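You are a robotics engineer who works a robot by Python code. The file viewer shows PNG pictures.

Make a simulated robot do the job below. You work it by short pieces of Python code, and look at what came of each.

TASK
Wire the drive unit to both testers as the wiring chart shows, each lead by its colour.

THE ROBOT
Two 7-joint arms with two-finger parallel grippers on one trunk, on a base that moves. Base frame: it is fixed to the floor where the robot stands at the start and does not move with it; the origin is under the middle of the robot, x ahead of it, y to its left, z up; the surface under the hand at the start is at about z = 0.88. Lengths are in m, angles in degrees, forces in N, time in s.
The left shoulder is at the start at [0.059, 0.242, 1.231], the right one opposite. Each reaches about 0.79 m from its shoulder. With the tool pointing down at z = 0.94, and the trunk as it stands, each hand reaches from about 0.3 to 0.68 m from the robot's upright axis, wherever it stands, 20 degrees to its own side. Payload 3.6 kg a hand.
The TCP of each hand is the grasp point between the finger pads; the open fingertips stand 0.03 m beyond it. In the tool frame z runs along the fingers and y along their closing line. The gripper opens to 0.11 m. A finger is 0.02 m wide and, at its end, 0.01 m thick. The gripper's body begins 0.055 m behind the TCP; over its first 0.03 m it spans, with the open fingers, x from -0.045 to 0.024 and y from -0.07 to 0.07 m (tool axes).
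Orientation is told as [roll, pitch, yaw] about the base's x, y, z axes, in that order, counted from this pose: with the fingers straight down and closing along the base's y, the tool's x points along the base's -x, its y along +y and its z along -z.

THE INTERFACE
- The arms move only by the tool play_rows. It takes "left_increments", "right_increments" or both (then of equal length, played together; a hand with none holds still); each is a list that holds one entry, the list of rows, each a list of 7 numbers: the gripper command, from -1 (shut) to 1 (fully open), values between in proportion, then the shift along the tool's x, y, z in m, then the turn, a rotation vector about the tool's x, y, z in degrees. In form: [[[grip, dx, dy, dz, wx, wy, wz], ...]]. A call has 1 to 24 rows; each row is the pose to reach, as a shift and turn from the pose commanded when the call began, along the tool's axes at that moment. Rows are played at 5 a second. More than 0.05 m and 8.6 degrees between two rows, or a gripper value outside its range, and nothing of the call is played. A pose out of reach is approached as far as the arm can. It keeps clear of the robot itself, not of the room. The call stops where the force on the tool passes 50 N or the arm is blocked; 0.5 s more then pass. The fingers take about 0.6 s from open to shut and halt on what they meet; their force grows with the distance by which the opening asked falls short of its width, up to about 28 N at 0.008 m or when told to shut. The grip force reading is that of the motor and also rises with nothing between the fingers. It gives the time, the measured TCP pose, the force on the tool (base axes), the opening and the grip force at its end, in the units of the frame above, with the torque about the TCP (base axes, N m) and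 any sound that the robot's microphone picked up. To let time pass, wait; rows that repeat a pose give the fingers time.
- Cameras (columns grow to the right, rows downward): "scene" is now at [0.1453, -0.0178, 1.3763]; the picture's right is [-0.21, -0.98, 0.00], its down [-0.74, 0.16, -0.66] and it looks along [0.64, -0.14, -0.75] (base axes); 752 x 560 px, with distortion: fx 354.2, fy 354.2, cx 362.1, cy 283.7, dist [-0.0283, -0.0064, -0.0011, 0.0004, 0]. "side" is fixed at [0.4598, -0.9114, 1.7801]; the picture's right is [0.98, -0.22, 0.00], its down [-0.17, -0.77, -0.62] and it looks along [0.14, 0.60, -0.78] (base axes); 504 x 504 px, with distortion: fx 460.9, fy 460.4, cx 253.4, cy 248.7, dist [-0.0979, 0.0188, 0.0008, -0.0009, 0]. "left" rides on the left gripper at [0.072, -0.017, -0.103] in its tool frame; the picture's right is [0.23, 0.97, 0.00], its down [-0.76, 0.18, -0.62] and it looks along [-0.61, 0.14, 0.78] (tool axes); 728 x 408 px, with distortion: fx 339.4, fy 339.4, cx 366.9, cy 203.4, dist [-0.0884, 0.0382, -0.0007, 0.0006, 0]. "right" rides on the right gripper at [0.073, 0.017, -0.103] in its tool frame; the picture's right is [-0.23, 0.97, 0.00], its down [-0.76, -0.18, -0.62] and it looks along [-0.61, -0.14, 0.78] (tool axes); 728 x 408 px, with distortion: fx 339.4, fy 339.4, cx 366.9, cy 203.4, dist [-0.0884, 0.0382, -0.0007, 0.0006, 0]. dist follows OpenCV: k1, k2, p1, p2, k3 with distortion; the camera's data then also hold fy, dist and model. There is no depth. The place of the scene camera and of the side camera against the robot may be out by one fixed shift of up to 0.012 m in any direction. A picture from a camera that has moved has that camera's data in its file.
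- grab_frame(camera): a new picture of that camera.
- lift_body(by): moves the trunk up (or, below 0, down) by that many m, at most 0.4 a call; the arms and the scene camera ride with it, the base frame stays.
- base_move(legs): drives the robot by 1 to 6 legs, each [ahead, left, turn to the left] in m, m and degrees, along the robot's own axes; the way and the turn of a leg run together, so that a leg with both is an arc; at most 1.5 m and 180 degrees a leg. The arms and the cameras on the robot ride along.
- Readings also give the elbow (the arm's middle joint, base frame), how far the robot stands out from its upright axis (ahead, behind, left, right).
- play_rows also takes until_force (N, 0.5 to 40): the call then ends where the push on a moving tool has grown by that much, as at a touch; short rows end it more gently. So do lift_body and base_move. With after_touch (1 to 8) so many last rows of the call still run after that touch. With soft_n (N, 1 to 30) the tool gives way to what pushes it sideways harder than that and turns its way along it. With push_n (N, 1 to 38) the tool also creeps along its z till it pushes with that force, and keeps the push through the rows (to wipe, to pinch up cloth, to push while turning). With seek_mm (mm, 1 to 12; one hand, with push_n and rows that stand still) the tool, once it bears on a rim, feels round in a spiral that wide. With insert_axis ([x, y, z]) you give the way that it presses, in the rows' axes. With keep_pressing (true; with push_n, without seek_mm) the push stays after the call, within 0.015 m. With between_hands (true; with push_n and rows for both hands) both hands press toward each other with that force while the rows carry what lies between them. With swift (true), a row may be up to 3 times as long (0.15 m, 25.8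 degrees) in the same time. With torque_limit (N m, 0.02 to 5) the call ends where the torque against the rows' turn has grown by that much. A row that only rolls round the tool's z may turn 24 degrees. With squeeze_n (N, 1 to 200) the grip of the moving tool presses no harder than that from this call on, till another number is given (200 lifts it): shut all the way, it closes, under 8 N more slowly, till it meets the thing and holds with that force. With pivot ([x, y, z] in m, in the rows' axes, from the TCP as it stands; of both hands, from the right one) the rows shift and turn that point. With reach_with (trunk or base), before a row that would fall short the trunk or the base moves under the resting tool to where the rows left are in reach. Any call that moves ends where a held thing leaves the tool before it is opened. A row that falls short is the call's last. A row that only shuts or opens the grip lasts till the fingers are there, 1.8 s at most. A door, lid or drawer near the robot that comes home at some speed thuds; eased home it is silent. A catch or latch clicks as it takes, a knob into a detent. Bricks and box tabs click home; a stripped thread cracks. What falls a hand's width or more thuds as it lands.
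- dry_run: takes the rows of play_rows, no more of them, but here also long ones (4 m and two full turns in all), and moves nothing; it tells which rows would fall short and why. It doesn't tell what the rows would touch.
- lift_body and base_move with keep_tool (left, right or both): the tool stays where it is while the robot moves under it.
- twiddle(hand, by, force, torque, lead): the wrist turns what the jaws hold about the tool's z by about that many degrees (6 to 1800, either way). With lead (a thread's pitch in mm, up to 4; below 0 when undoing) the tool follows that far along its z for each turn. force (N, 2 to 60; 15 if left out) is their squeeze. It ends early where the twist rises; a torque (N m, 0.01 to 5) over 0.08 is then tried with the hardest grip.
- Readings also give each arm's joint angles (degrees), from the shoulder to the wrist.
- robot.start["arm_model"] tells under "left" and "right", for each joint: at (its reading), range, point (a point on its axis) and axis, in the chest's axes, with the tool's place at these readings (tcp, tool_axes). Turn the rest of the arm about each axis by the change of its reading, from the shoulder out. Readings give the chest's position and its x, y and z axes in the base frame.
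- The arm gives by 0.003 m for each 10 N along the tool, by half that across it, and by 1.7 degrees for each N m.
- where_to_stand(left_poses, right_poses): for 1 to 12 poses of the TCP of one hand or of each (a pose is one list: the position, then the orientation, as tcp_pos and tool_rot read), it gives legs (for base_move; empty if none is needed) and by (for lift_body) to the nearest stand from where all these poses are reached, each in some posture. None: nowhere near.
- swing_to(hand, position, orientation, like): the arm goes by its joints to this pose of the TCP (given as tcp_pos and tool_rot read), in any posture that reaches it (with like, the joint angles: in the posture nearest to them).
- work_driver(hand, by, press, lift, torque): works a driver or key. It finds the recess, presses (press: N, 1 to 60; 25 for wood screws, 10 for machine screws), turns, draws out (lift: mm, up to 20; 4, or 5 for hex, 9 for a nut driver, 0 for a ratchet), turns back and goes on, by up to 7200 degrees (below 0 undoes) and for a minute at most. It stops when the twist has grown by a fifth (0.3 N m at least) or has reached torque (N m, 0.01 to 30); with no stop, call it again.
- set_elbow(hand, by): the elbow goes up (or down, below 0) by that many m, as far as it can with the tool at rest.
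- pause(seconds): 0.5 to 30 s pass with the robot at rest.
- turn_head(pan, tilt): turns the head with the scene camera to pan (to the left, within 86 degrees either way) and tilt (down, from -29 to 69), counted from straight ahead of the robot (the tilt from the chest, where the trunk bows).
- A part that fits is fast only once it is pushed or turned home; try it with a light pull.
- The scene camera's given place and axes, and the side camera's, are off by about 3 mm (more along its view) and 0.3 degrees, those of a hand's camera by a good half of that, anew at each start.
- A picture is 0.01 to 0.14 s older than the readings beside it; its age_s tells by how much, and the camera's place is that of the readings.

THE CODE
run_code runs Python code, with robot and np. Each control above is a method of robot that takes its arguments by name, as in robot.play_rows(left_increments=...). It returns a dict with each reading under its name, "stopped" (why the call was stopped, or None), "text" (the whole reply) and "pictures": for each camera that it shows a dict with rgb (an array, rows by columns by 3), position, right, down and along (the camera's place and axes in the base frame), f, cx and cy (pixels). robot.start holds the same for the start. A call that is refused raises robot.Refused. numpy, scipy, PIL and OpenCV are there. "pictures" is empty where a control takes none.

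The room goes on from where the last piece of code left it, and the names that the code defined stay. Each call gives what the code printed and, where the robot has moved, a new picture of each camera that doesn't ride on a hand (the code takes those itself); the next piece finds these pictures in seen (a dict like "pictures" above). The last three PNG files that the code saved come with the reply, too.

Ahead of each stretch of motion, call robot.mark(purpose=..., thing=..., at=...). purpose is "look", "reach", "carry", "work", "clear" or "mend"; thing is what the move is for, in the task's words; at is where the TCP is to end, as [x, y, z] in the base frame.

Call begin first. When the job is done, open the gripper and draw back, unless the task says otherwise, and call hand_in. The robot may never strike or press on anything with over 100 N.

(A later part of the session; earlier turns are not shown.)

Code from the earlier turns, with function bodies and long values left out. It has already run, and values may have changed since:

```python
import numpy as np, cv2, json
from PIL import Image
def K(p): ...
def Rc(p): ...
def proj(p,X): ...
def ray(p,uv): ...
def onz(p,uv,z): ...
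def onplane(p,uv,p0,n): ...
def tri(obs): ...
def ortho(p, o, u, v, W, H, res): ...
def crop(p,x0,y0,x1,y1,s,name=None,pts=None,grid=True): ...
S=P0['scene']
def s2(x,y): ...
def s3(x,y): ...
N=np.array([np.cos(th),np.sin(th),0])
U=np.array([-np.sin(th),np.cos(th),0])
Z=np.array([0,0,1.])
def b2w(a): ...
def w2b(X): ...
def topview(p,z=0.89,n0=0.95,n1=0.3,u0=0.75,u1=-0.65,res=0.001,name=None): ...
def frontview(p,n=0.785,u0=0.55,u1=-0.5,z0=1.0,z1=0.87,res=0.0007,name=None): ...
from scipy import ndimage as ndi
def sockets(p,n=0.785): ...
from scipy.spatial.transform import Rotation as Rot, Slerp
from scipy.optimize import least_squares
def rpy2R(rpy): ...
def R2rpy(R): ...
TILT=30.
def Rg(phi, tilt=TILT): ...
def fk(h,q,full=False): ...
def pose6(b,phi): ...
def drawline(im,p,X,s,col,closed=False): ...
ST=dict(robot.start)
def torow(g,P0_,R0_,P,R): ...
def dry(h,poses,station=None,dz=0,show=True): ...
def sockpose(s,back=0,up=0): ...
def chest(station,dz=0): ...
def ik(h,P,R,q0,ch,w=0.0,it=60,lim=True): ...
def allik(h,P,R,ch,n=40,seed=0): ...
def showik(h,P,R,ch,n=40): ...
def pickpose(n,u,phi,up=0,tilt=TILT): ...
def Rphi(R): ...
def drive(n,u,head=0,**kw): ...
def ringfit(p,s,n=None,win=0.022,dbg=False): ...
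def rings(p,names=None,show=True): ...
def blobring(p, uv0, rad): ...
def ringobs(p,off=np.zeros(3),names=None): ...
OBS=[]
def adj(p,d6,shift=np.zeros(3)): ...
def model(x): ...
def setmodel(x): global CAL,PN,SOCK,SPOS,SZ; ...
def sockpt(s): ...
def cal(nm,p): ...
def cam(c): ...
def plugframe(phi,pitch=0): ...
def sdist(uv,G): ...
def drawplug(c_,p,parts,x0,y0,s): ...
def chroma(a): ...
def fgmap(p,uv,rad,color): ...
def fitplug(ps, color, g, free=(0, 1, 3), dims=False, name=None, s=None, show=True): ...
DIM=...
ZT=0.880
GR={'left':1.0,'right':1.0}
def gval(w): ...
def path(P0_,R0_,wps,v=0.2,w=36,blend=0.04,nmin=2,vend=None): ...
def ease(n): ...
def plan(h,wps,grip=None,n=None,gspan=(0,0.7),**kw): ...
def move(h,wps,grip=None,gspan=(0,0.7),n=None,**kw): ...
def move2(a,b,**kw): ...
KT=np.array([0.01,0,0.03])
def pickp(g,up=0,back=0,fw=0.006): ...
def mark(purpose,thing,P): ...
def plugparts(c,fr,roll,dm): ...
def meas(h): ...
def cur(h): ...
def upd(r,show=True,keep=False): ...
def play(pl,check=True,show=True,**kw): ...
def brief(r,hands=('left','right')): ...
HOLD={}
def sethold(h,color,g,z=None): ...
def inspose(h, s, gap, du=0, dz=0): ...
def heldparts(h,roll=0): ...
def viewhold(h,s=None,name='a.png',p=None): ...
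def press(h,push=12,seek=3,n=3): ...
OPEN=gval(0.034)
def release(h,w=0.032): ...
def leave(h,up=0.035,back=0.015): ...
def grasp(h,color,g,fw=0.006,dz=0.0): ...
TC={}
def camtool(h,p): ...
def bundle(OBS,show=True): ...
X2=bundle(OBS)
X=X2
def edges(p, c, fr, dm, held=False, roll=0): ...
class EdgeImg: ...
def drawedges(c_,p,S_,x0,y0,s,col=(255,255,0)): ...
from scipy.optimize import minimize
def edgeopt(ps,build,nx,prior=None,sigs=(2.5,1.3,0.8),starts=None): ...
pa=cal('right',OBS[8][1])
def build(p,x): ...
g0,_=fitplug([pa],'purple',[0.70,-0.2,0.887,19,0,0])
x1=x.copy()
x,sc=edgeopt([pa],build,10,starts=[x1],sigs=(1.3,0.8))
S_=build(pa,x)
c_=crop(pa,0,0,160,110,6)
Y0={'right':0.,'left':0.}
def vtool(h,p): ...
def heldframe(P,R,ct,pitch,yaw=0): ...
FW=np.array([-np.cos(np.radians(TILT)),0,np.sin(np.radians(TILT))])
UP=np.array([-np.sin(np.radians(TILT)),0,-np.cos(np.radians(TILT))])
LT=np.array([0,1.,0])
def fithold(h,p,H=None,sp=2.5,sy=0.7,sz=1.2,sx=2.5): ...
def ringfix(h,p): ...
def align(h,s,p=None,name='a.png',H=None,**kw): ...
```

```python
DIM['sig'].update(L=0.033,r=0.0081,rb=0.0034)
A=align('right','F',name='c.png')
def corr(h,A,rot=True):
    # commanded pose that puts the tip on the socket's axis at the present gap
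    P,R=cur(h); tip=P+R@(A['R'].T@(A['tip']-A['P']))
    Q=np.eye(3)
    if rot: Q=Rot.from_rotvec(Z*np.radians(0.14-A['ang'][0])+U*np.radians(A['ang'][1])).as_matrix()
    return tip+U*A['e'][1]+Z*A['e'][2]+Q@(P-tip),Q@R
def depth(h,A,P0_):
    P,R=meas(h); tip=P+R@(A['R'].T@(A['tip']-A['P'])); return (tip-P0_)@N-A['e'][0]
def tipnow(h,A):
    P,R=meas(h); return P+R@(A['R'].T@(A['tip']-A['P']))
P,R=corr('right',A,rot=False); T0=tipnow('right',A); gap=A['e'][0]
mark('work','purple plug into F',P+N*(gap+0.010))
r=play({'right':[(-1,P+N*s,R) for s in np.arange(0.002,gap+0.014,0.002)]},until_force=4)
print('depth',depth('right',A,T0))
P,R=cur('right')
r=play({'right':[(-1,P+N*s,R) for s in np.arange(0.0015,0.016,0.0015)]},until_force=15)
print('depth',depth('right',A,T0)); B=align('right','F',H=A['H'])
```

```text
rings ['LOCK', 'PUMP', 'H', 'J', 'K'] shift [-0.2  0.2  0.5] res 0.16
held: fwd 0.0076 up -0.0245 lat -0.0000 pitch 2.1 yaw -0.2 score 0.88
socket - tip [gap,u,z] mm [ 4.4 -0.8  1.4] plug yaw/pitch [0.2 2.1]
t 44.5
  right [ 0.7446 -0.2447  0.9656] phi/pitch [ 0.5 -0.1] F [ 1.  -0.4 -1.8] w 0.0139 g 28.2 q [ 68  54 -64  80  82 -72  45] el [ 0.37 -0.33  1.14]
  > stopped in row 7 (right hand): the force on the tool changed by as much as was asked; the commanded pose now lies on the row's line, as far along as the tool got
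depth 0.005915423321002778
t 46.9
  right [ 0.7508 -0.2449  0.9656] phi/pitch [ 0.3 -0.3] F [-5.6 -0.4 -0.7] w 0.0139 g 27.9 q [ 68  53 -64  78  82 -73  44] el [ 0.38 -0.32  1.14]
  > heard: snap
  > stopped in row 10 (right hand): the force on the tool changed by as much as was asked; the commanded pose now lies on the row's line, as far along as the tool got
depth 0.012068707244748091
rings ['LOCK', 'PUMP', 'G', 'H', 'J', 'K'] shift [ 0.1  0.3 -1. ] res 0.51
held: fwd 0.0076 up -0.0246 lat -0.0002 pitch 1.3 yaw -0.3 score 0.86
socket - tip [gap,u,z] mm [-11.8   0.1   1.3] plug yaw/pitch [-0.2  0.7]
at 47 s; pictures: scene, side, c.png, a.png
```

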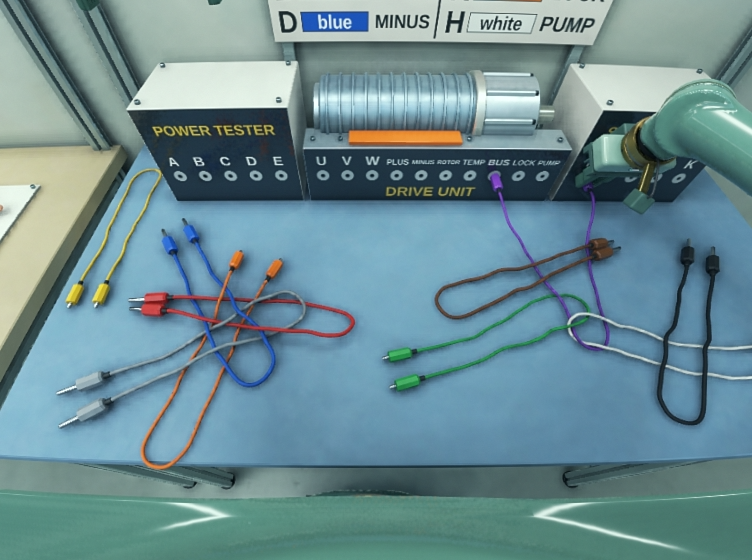

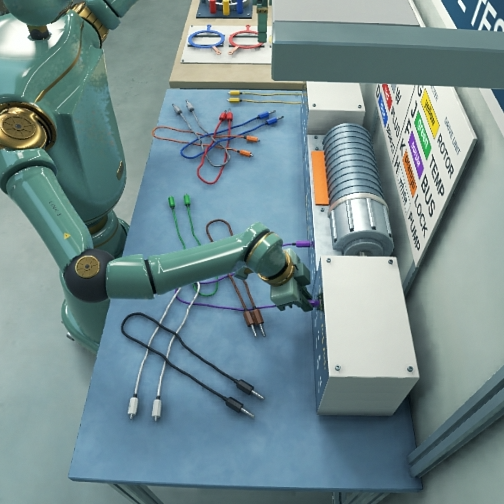

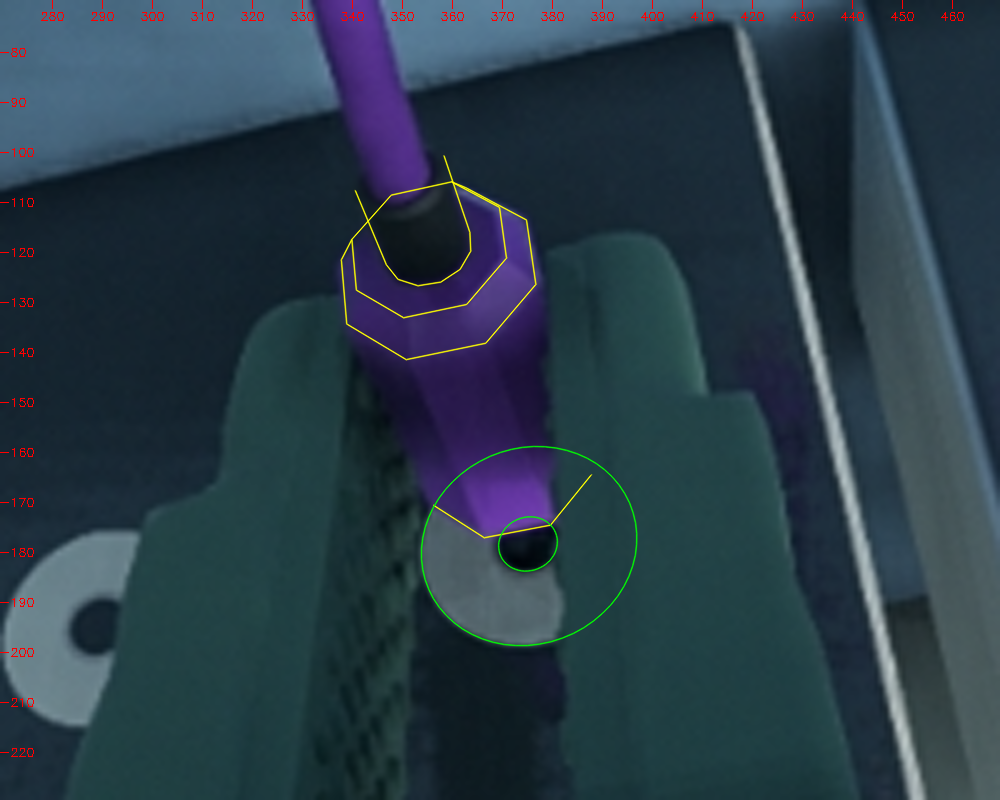

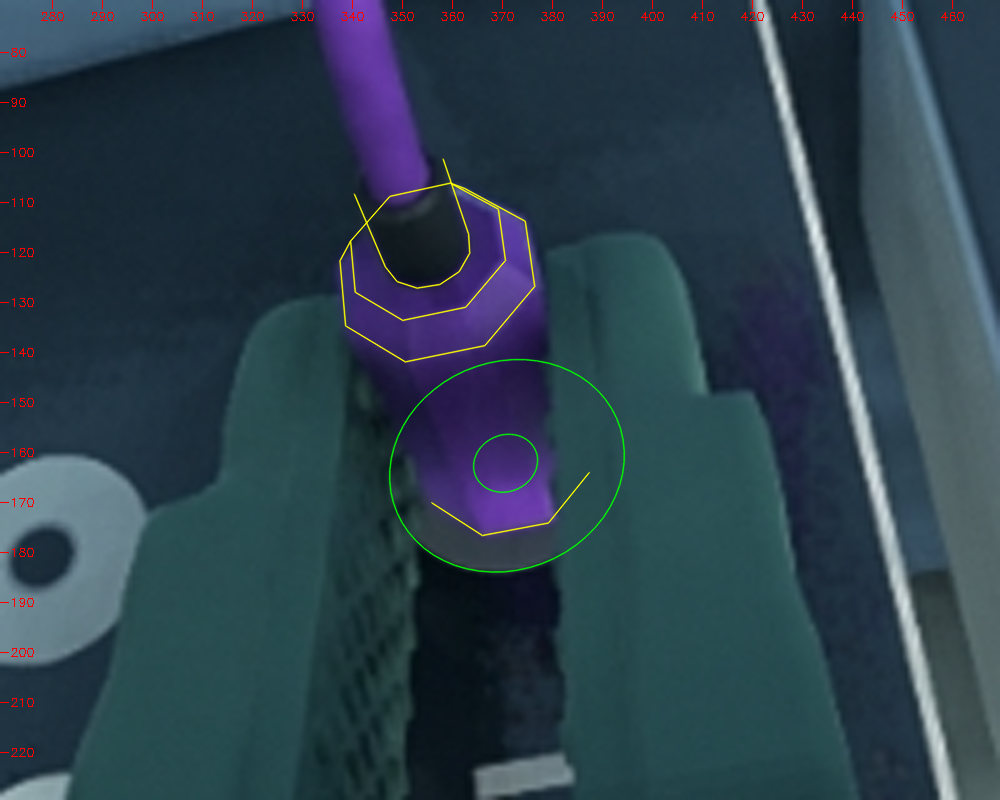

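```python
DIM['sig'].update(L=0.0326,r=0.008,rb=0.0033)
B=align('right','F',p=B['p'],H=A['H'],name='c.png')
def pull(h,F=2.0):
    P,R=meas(h); f0=np.array(ST[h+'_ft_force'])@N; s0=max(0,-f0)/3600
    rows=[(GR[h],P-N*(s0+0.0005*i),R) for i in range(8)]
    r=play({h:rows},check=False,until_force=float(max(0,-f0)+F),show=False)
    mv=(meas(h)[0]-P)@N; print('pull: stopped' if r['stopped'] else 'pull: NOT STOPPED','moved %.1f mm'%(mv*1000),np.round(w2b(r[h+'_ft_force']),1),[l for l in r['text'].split('\n') if 'heard' in l])
    return bool(r['stopped']) and mv>-0.002
mark('work','purple plug in F, light pull',meas('right')[0])
ok=pull('right')
pb=ringfix('right',cal('right',OBS[9][1]))
c_=crop(pb,640,50,728,160,8)
for off_,col in((0,(255,255,0)),(0.003,(0,255,255))):
    drawedges(c_,pb,edges(pb,sockpt('BUS')-N*(DIM['sig']['L']/2+off_),plugframe(0),dict(DIM['sig'],Lp=0.002)),640,50,8,col)
Image.fromarray(np.hstack([c_,crop(pb,640,50,728,160,8)])).save('a.png')
```

```text
rings ['LOCK', 'PUMP', 'G', 'H', 'J', 'K'] shift [ 0.  0. -0.] res 0.48
held: fwd 0.0064 up -0.0238 lat 0.0000 pitch 1.4 yaw -0.3 score 0.86
socket - tip [gap,u,z] mm [-10.4  -0.1   0.5] plug yaw/pitch [-0.2  0.8]
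pull: NOT STOPPED moved -0.2 mm [ 5.6  0.4 -2.9] []
rings ['LOCK', 'PUMP', 'H', 'J', 'K'] shift [-0.1  0.2  0.5] res 0.17
at 49 s; pictures: scene, side, c.png, a.png
```

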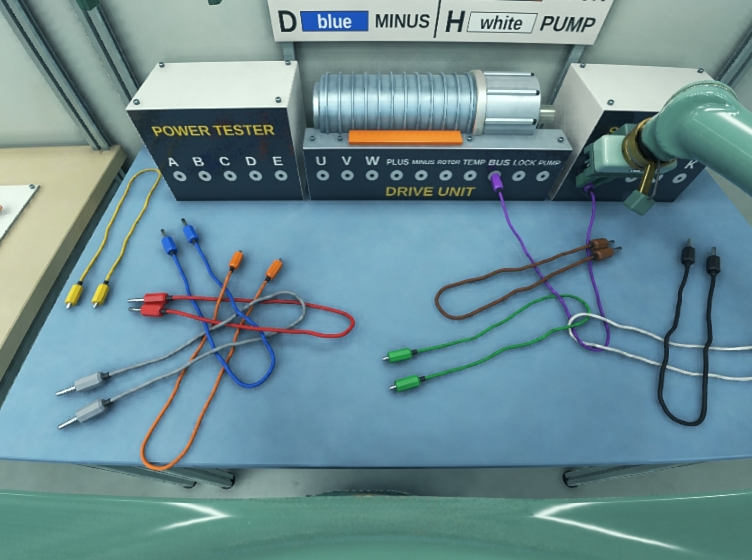

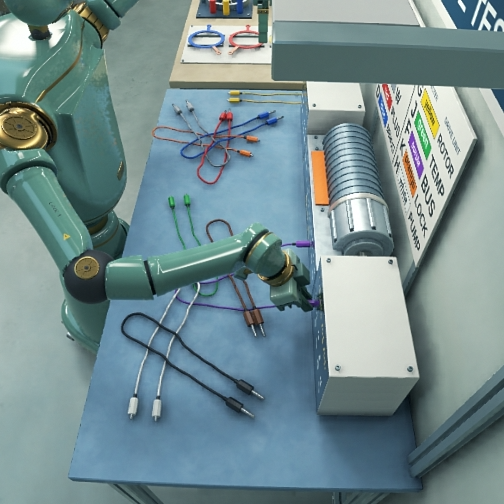

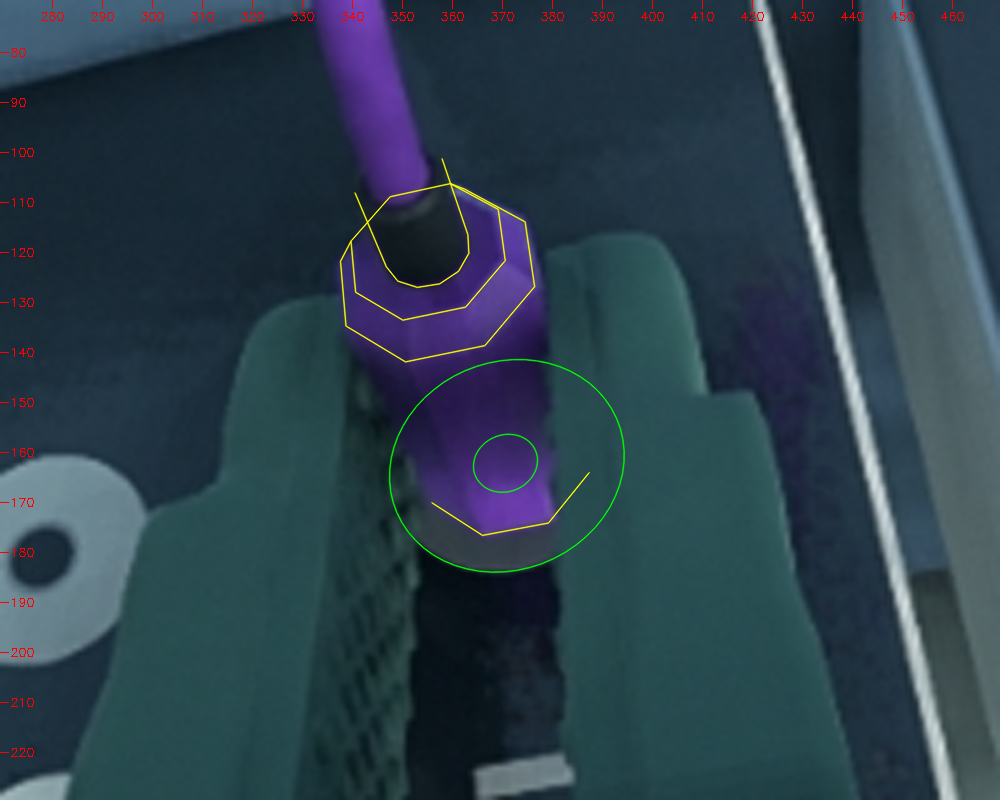

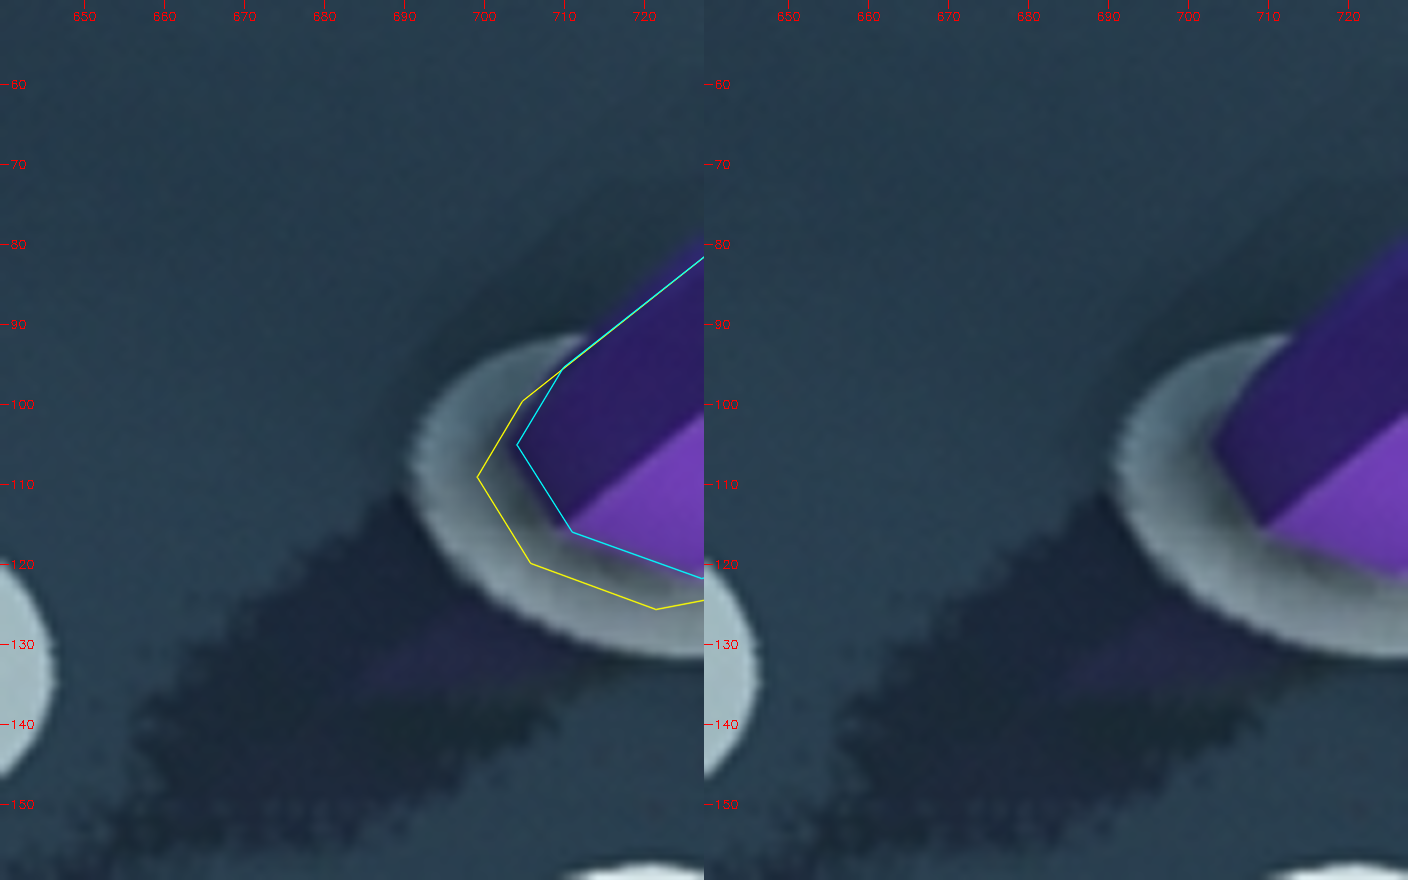

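```python
def pull(h,F=2.5):
    P,R=meas(h); f0=np.array(ST[h+'_ft_force'])@N; s0=max(0,-f0)/3000
    rows=[(GR[h],P-N*(s0+0.0006*(i+1)),R) for i in range(6)]
    r=play({h:rows},check=False,until_force=F,show=False); f=w2b(r[h+'_ft_force'])
    mv=(meas(h)[0]-P)@N; print('pull: stopped' if r['stopped'] else 'pull: ran out','moved %.1f mm'%(mv*1000),np.round(f,1),[l for l in r['text'].split('\n') if 'heard' in l])
    return mv>-0.0018 and (bool(r['stopped']) or f[0]>1.5)
def seated(s,kind,out=0.0,fw=0.0095,up=0,back=0):
    R=Rg(0.14); c_=sockpt(s)-N*(DIM[kind]['L']/2+out)
    return c_-N*(fw+back)+Z*(0.0243+up),R
mark('clear','purple plug in F',leave('right')[0]); release('right')
mark('mend','purple plug in BUS',seated('BUS','sig',0.0025)[0])
move('right',[leave('right',0.04,0.02),seated('BUS','sig',0.0025,up=0.04,back=0.02),seated('BUS','sig',0.0025,up=0.015,back=0.004),seated('BUS','sig',0.0025)],grip=OPEN,v=0.14,blend=0.02)
c=ringfix('right',cam('right')); crop(c,0,0,728,408,2,'b.png')
c_=crop(c,60,140,200,260,8)
for off_,col in((0,(255,255,0)),(0.003,(0,255,255))):
    drawedges(c_,c,edges(c,sockpt('F')-N*(DIM['sig']['L']/2+off_),plugframe(0),dict(DIM['sig'],Lp=0.002)),60,140,8,col)
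Image.fromarray(c_).save('a.png')
```

```text
t 52.3
  right [ 0.7465 -0.0802  0.966 ] phi/pitch [0.  0.1] F [ 0.4  0.6 -0.7] w 0.034 g 0.1 q [ 70  38 -69  88  72 -86  73] el [ 0.43 -0.26  1.12]
rings ['ROTOR', 'PUMP'] shift [-1.4 -0.7  0.3] res 0.03
at 52 s; pictures: scene, side, b.png, a.png
```

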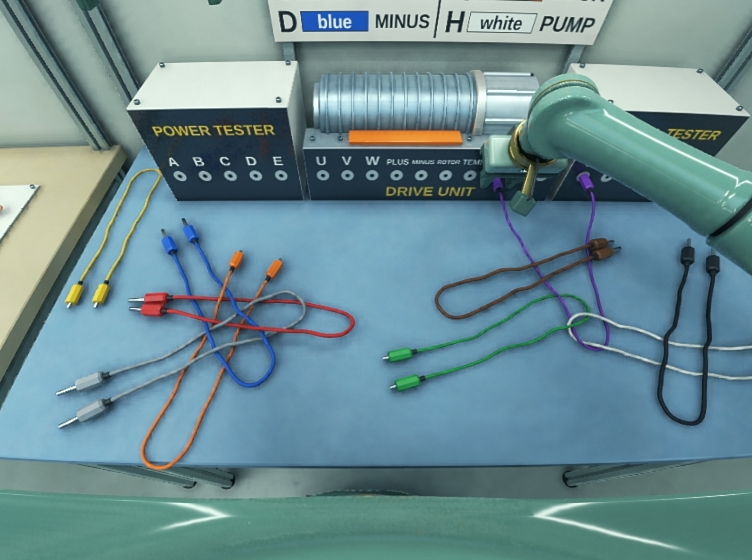

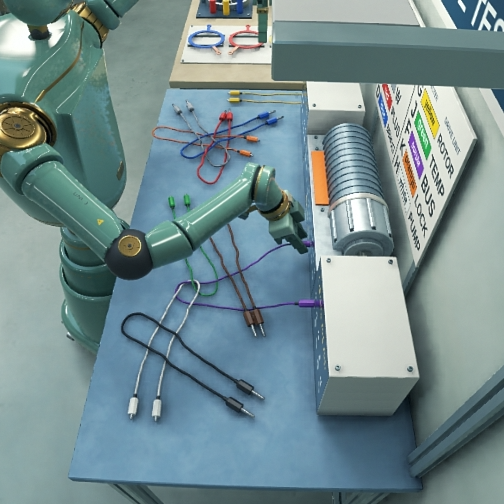

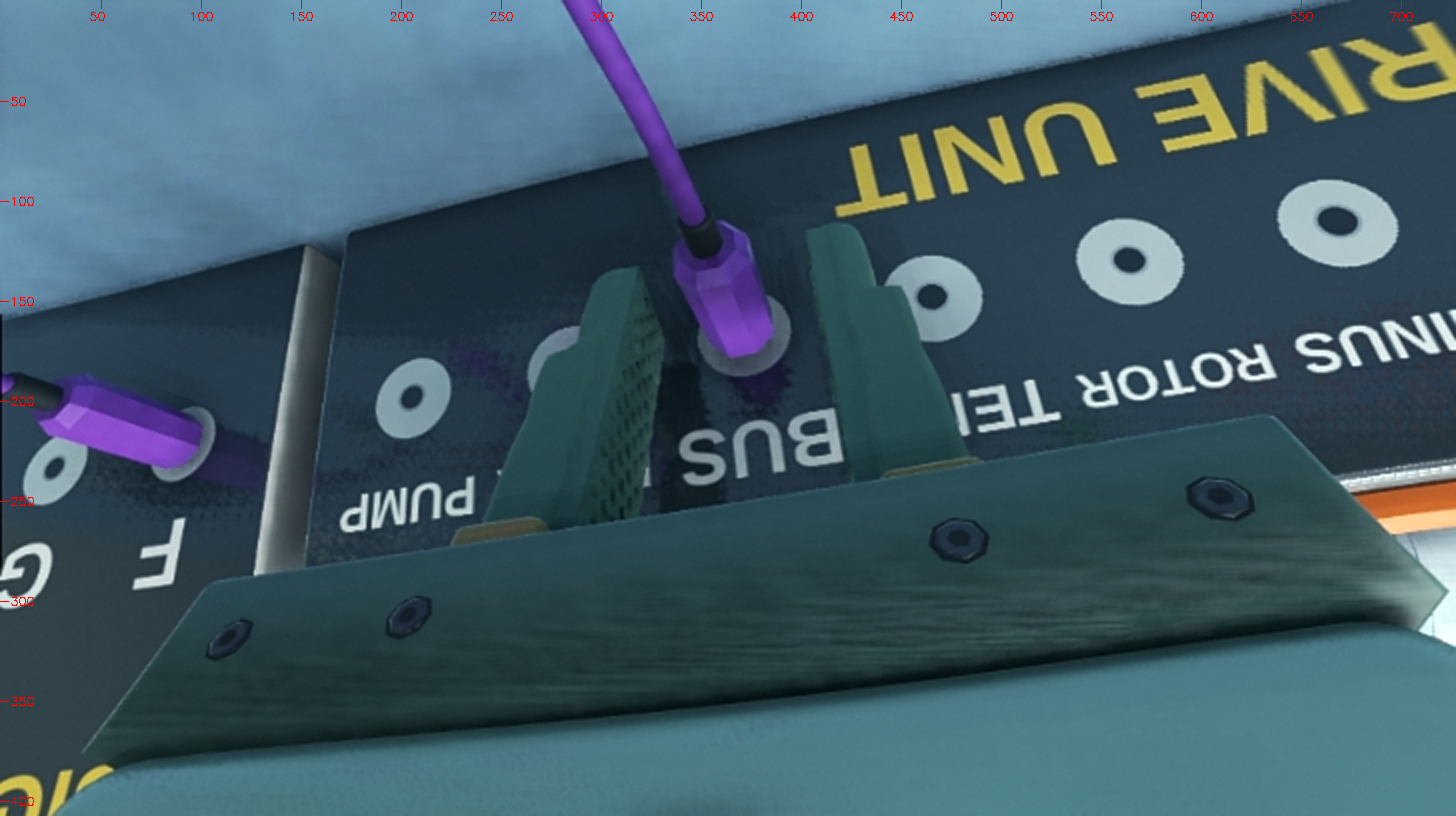

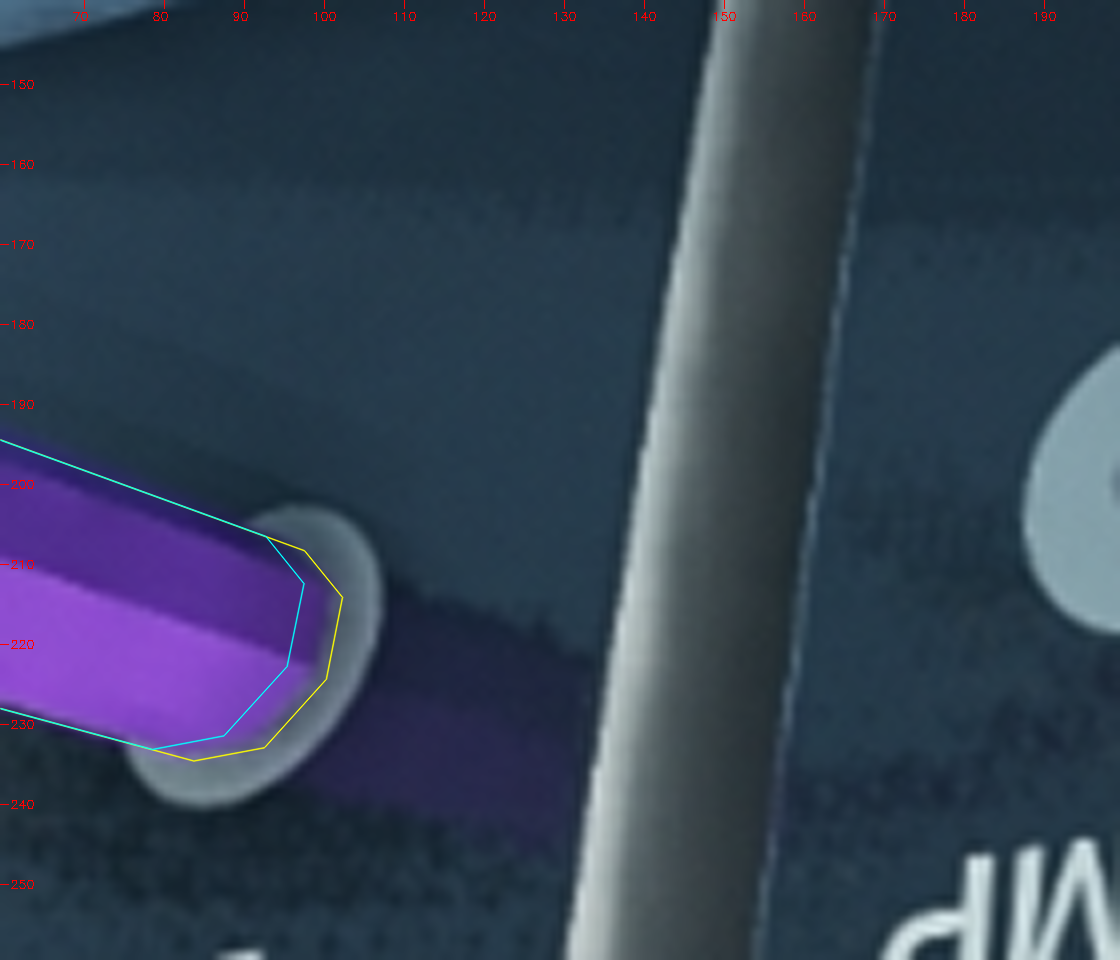

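```python
P,R=cur('right'); P=P-U*0.0008
play({'right':[(gval(0.022),P,R),(-1,P,R),(-1,P,R)]},check=False)
P,R=cur('right'); Pm=meas('right')[0]
r=play({'right':[(-1,P+N*s,R) for s in np.arange(0.0015,0.0135,0.0015)]},until_force=19)
print('went',w2b(meas('right')[0]-Pm))
ok=pull('right'); print(ok)
B=align('right','BUS')
```

```text
t 53.5
  right [ 0.7459 -0.0821  0.9657] phi/pitch [0.1 0.5] F [ 1.3  0.9 -0.3] w 0.0139 g 27.6 q [ 70  38 -69  88  72 -86  73] el [ 0.43 -0.27  1.13]
t 55.6
  right [ 0.7501 -0.0815  0.9657] phi/pitch [ 0.2 -0.6] F [-7.6 -1.3  1. ] w 0.0138 g 27.9 q [ 70  38 -68  86  73 -86  72] el [ 0.43 -0.26  1.13]
  > heard: snap
  > stopped in row 8 (right hand): the force on the tool changed by as much as was asked; the commanded pose now lies on the row's line, as far along as the tool got
went [0.0042 0.0006 0.    ]
pull: stopped moved -1.8 mm [ 2.1 -0.5  1.1] []
False
rings ['ROTOR', 'TEMP', 'PUMP'] shift [-0.8 -0.6  0.3] res 0.04
held: fwd 0.0077 up -0.0245 lat -0.0001 pitch 1.6 yaw -0.3 score 0.88
socket - tip [gap,u,z] mm [-10.    0.4   0.4] plug yaw/pitch [-0.3  2.1]
at 57 s; pictures: scene, side, a.png
```

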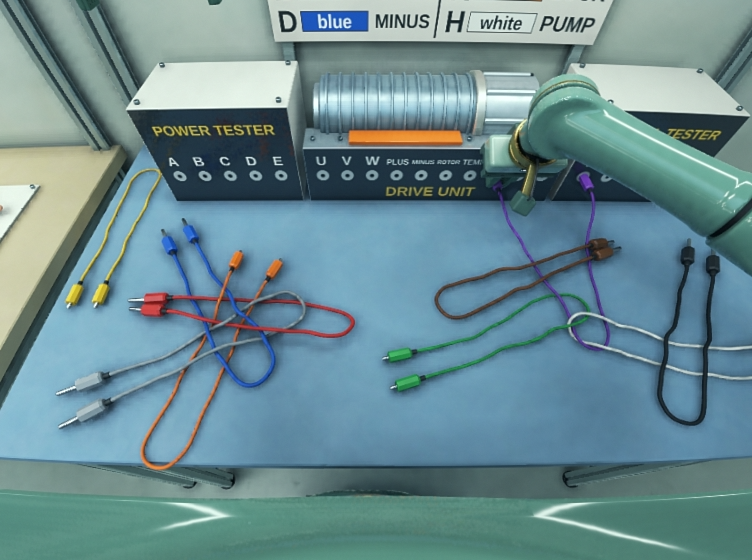

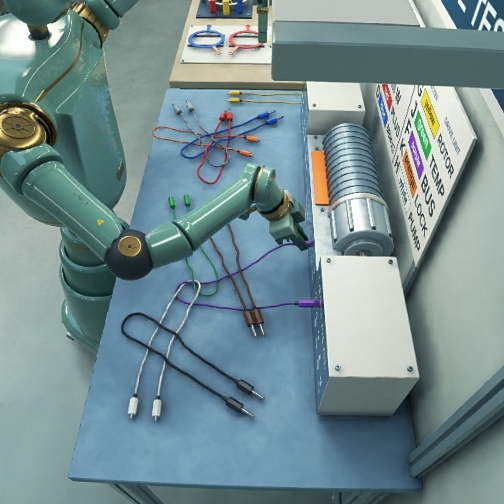

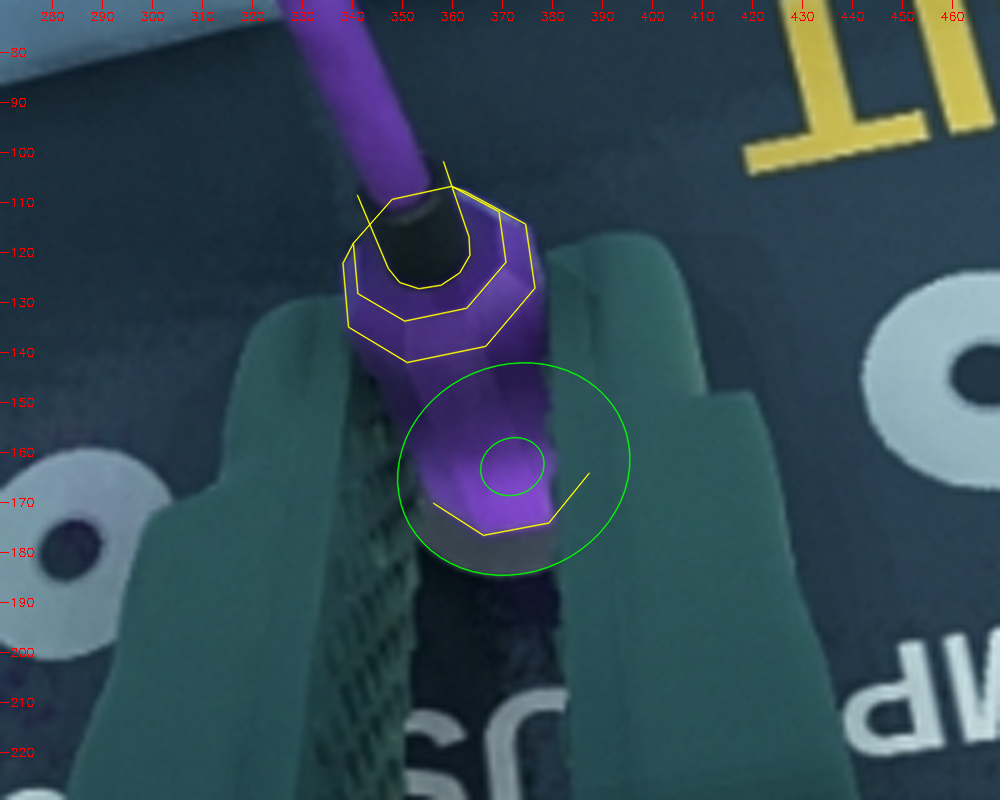

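```python
S4=cam('scene'); D4=cam('side')
print(w2b(onz(cal('scene',S),(722,432),0)),w2b(onz(cal('scene',S),(751,485),0)))
topview(S4,z=0.886,n0=0.82,name='a.png')
a=topview(S4,z=0.89,n0=0.75,n1=0.55,u0=-0.15,u1=-0.52,res=0.0004); b=topview(D4,z=0.89,n0=0.75,n1=0.55,u0=-0.15,u1=-0.52,res=0.0004)
Image.fromarray(np.vstack([a,b])).save('b.png')
```

```text
[ 0.6226 -1.3598  0.    ] [ 0.428 -1.365  0.   ]
at 57 s; pictures: a.png, b.png
```

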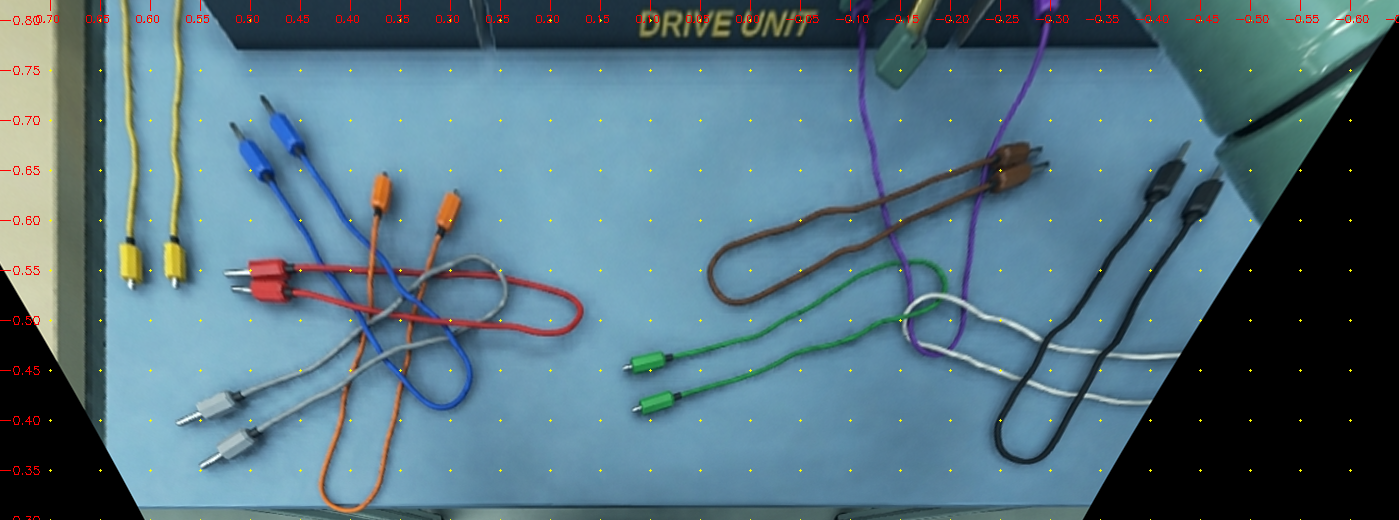

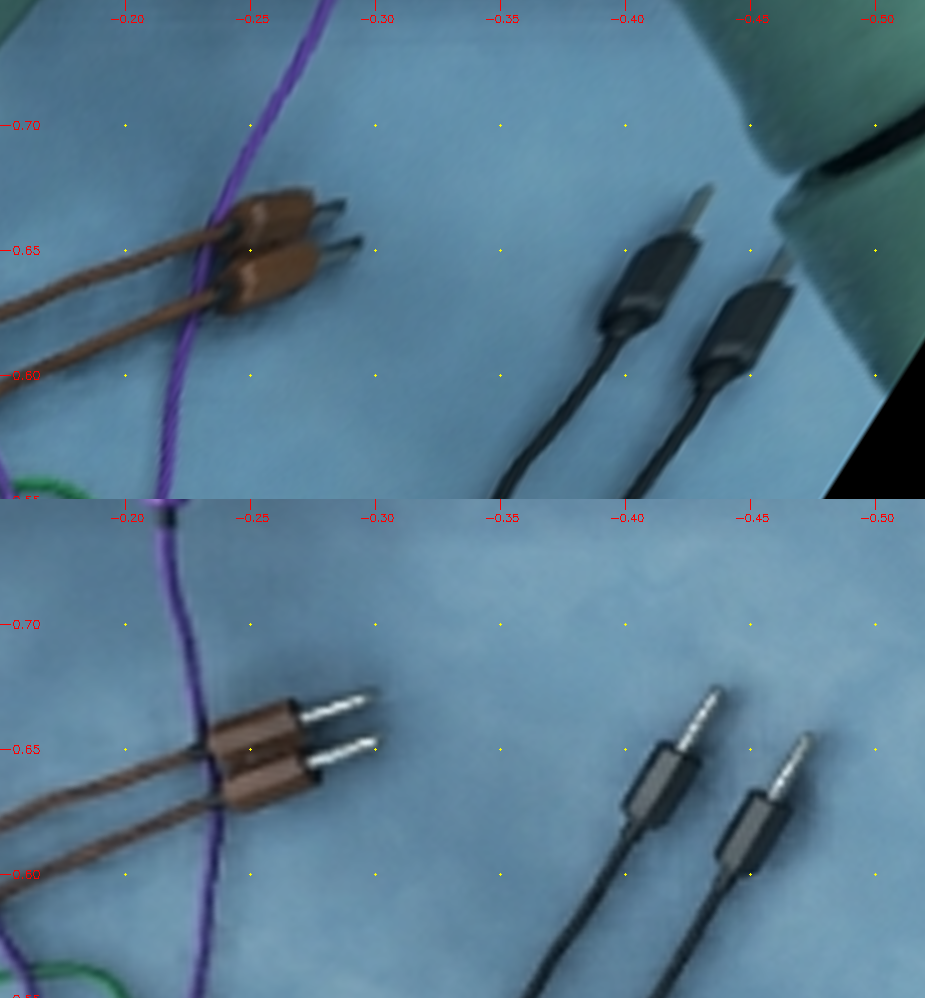

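```python
def cablep(n,u,z,phi,tilt=10,depth=0.005):
    R=Rg(phi,tilt); return b2w([n,u,z])-R[:,2]*(0.03-depth),R
cp_=[0.632,-0.178,0.890,-70]
def up(ps,dz): return (ps[0]+Z*dz,ps[1])
dry('right',[leave('right'),up(cablep(*cp_),0.04),cablep(*cp_),up(cablep(*cp_),0.08),cablep(0.66,0.02,0.97,-70),cablep(0.655,0.09,0.888,-75)])
mark('clear','purple plug in BUS',leave('right')[0]); release('right')
mark('reach','brown lead',cablep(*cp_)[0])
move('right',[leave('right',0.045,0.02),up(cablep(*cp_),0.09),up(cablep(*cp_),0.04)],grip=gval(0.019),gspan=(0.3,0.9),v=0.16,w=40)
c=cam('right'); crop(c,0,0,728,408,2,'a.png',pts=proj(c,b2w([[0.632,-0.178,0.890],[0.606,-0.178,0.89]])));
Dn=cam('side')
```

```text
every row is in reach
t 60.6
  right [ 0.6303 -0.1731  0.9531] phi/pitch [-70.  -20.2] F [-0.8 -0.3 -0.8] w 0.0192 g 0.1 q [  75   52  -76   96  105 -113  150] el [ 0.39 -0.32  1.16]
at 61 s; pictures: scene, side, a.png
```

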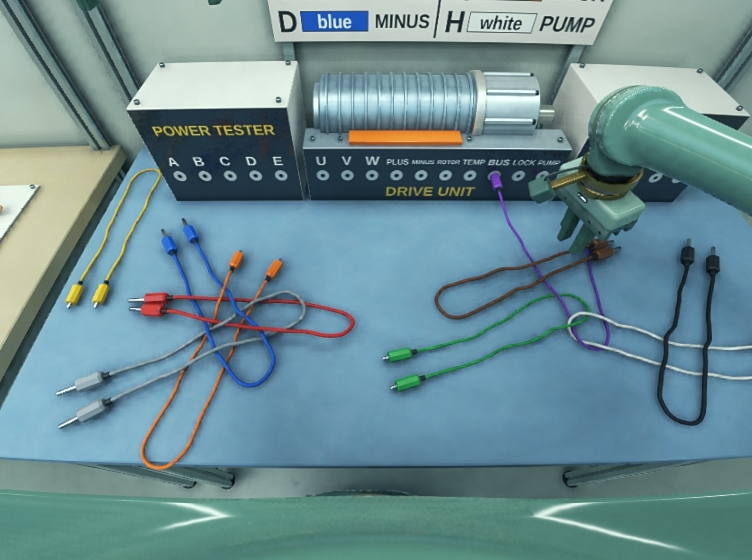

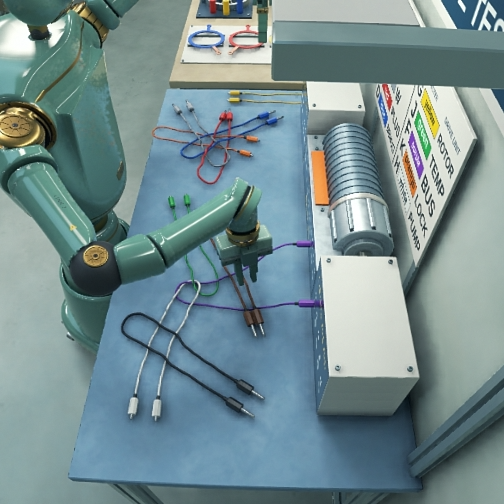

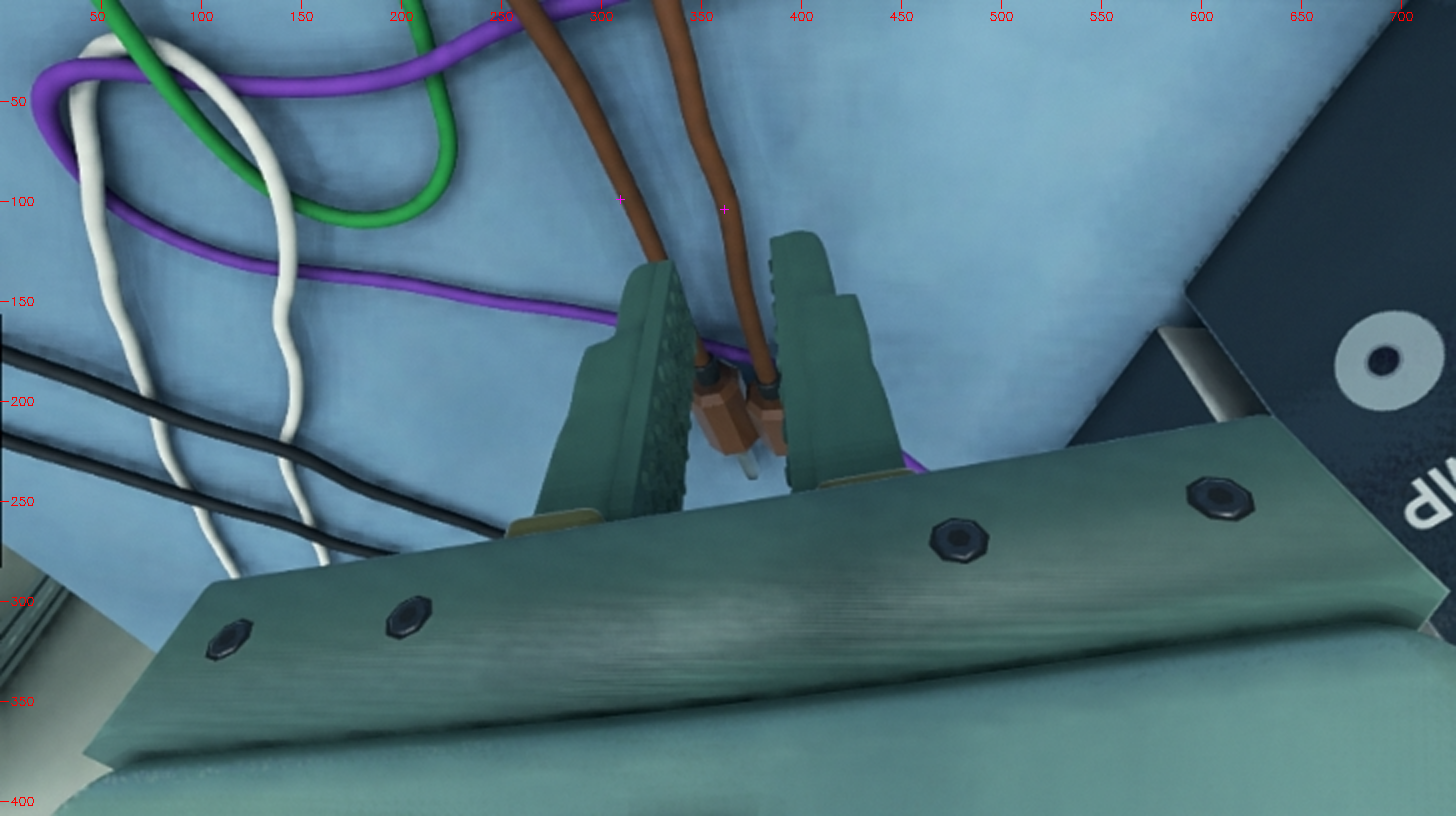

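```python
cp_=[0.6335,-0.178,0.890,-70]
ps=cablep(*cp_,depth=0.006)
move('right',[ps],v=0.08,show=False)
P,R=cur('right'); r=play({'right':[(gval(0.008),P,R),(-1,P,R),(-1,P,R)]},check=False)
assert r['right_gripper_width']>0.002
end=cablep(0.665,0.105,0.889,-72,depth=0.003)
mark('carry','brown lead',end[0])
move('right',[cablep(0.645,-0.2,1.02,-70),cablep(0.675,-0.02,1.03,-70),cablep(0.675,0.05,0.97,-70),end],v=0.16,blend=0.04)
c=cam('right'); crop(c,0,0,728,408,2,'a.png');
```

```text
t 62.9
  right [ 0.6312 -0.1762  0.9151] phi/pitch [-69.7 -20. ] F [ 0.   0.7 -0.3] w 0.0051 g 27.4 q [  70   50  -76   94   98 -107  146] el [ 0.39 -0.31  1.14]
t 67.0
  right [0.6632 0.1103 0.9166] phi/pitch [-72. -20.] F [-0.4  0.1  0. ] w 0.0051 g 28.3 q [  79    6  -86   66  102 -112  169] el [ 0.49 -0.09  1.14]
at 67 s; pictures: scene, side, a.png
```

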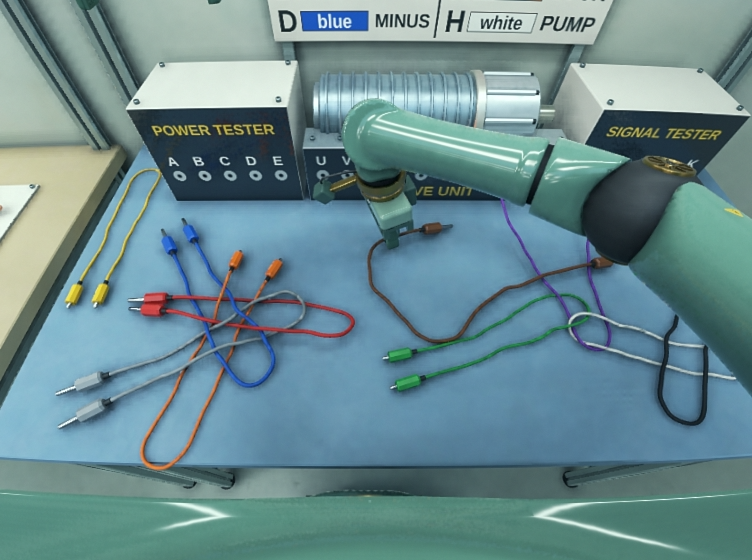

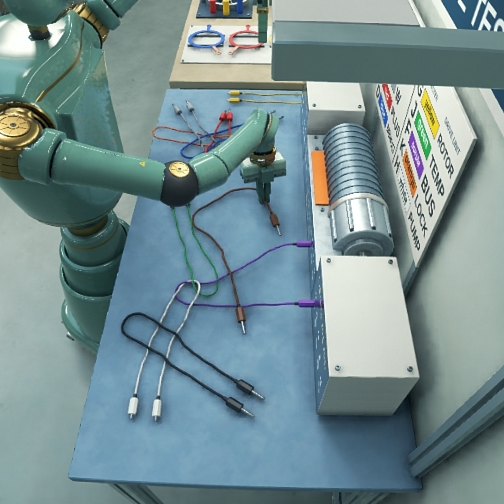

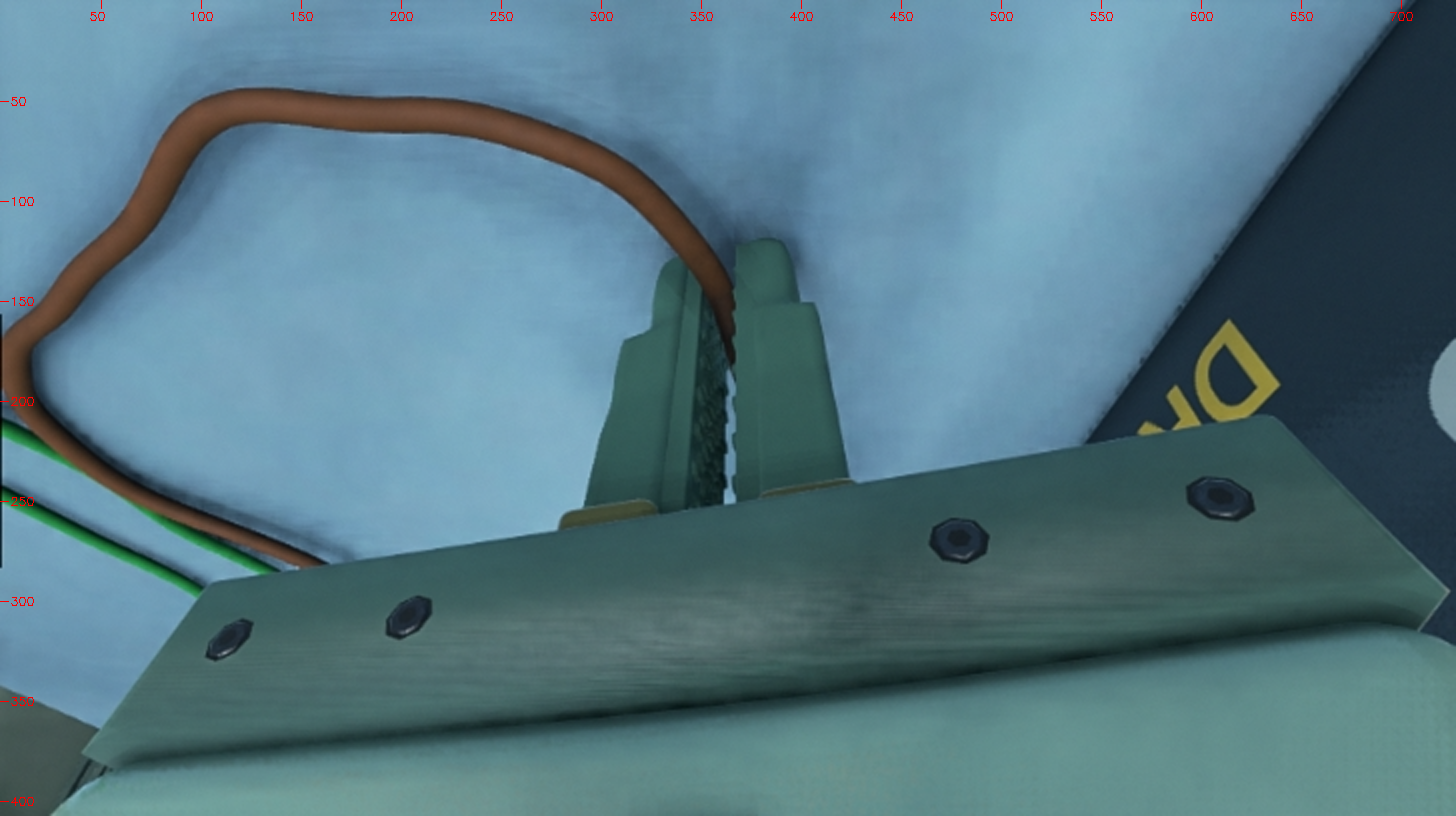

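```python
Sn=cam('scene'); Dn=cam('side')
DIM['pow'].update(L=0.034,r=0.0097,rb=0.0042,Lp=0.030,rp=0.003,ch=0.003)
ZP={k:ZT+DIM[k]['r']*0.924 for k in DIM}
gb1,i1=fitplug([Sn],'brown',[0.693,0.03,ZP['pow'],-72,0,0])
gb2,i2=fitplug([Sn,Dn],'brown',[0.635,-0.256,0.893,-72,0,0],free=(0,1,2,3,4))
Image.fromarray(np.hstack([i1,i2])).save('a.png')
topview(Sn,z=0.886,n0=0.82,name='b.png');
def pickp(g,up=0,back=0,fw=0.006):
    pit=g[4] if len(g)>4 else 0
    d,l,w=plugframe(g[3],pit); R=Rg(g[3],TILT+pit)
    kind='pow' if g[2]>0.888 else 'sig'
    c_=b2w(g[:3]); K_=c_-w*(DIM[kind]['r']*0.924-0.001)-d*fw
    if K_[2]<ZT+0.001: K_[2]=ZT+0.001
    return K_+Z*up-plugframe(g[3])[0]*back-R@KT,R
dry('left',[pickp(gb1,0.15,0.1),pickp(gb1,0.035,0.015),pickp(gb1),pickp(gb1,0.06),sockpose('C',0.1),sockpose('C')])
dry('right',[up(cur('right'),0.06),pickp(gb2,0.09,0.05),pickp(gb2,0.035,0.015),pickp(gb2),pickp(gb2,0.06),sockpose('U',0.1,0.05),sockpose('U')])
```

```text
brown [  0.6965   0.0336   0.889  -79.0784   0.       0.    ] 
brown [  0.6189  -0.2468   0.8917 -63.6451 -31.329    0.    ] 
left hand would fall short: row 1, 2, 3, 4, 5 (row 1: the arm would meet the other arm; short by 0.132 m and 37.0 degrees; another posture of the arm reaches the last pose; with reach_with the robot looks for a place from which the rows are in reach)
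every row is in reach
at 67 s; pictures: scene, side, a.png, b.png
```

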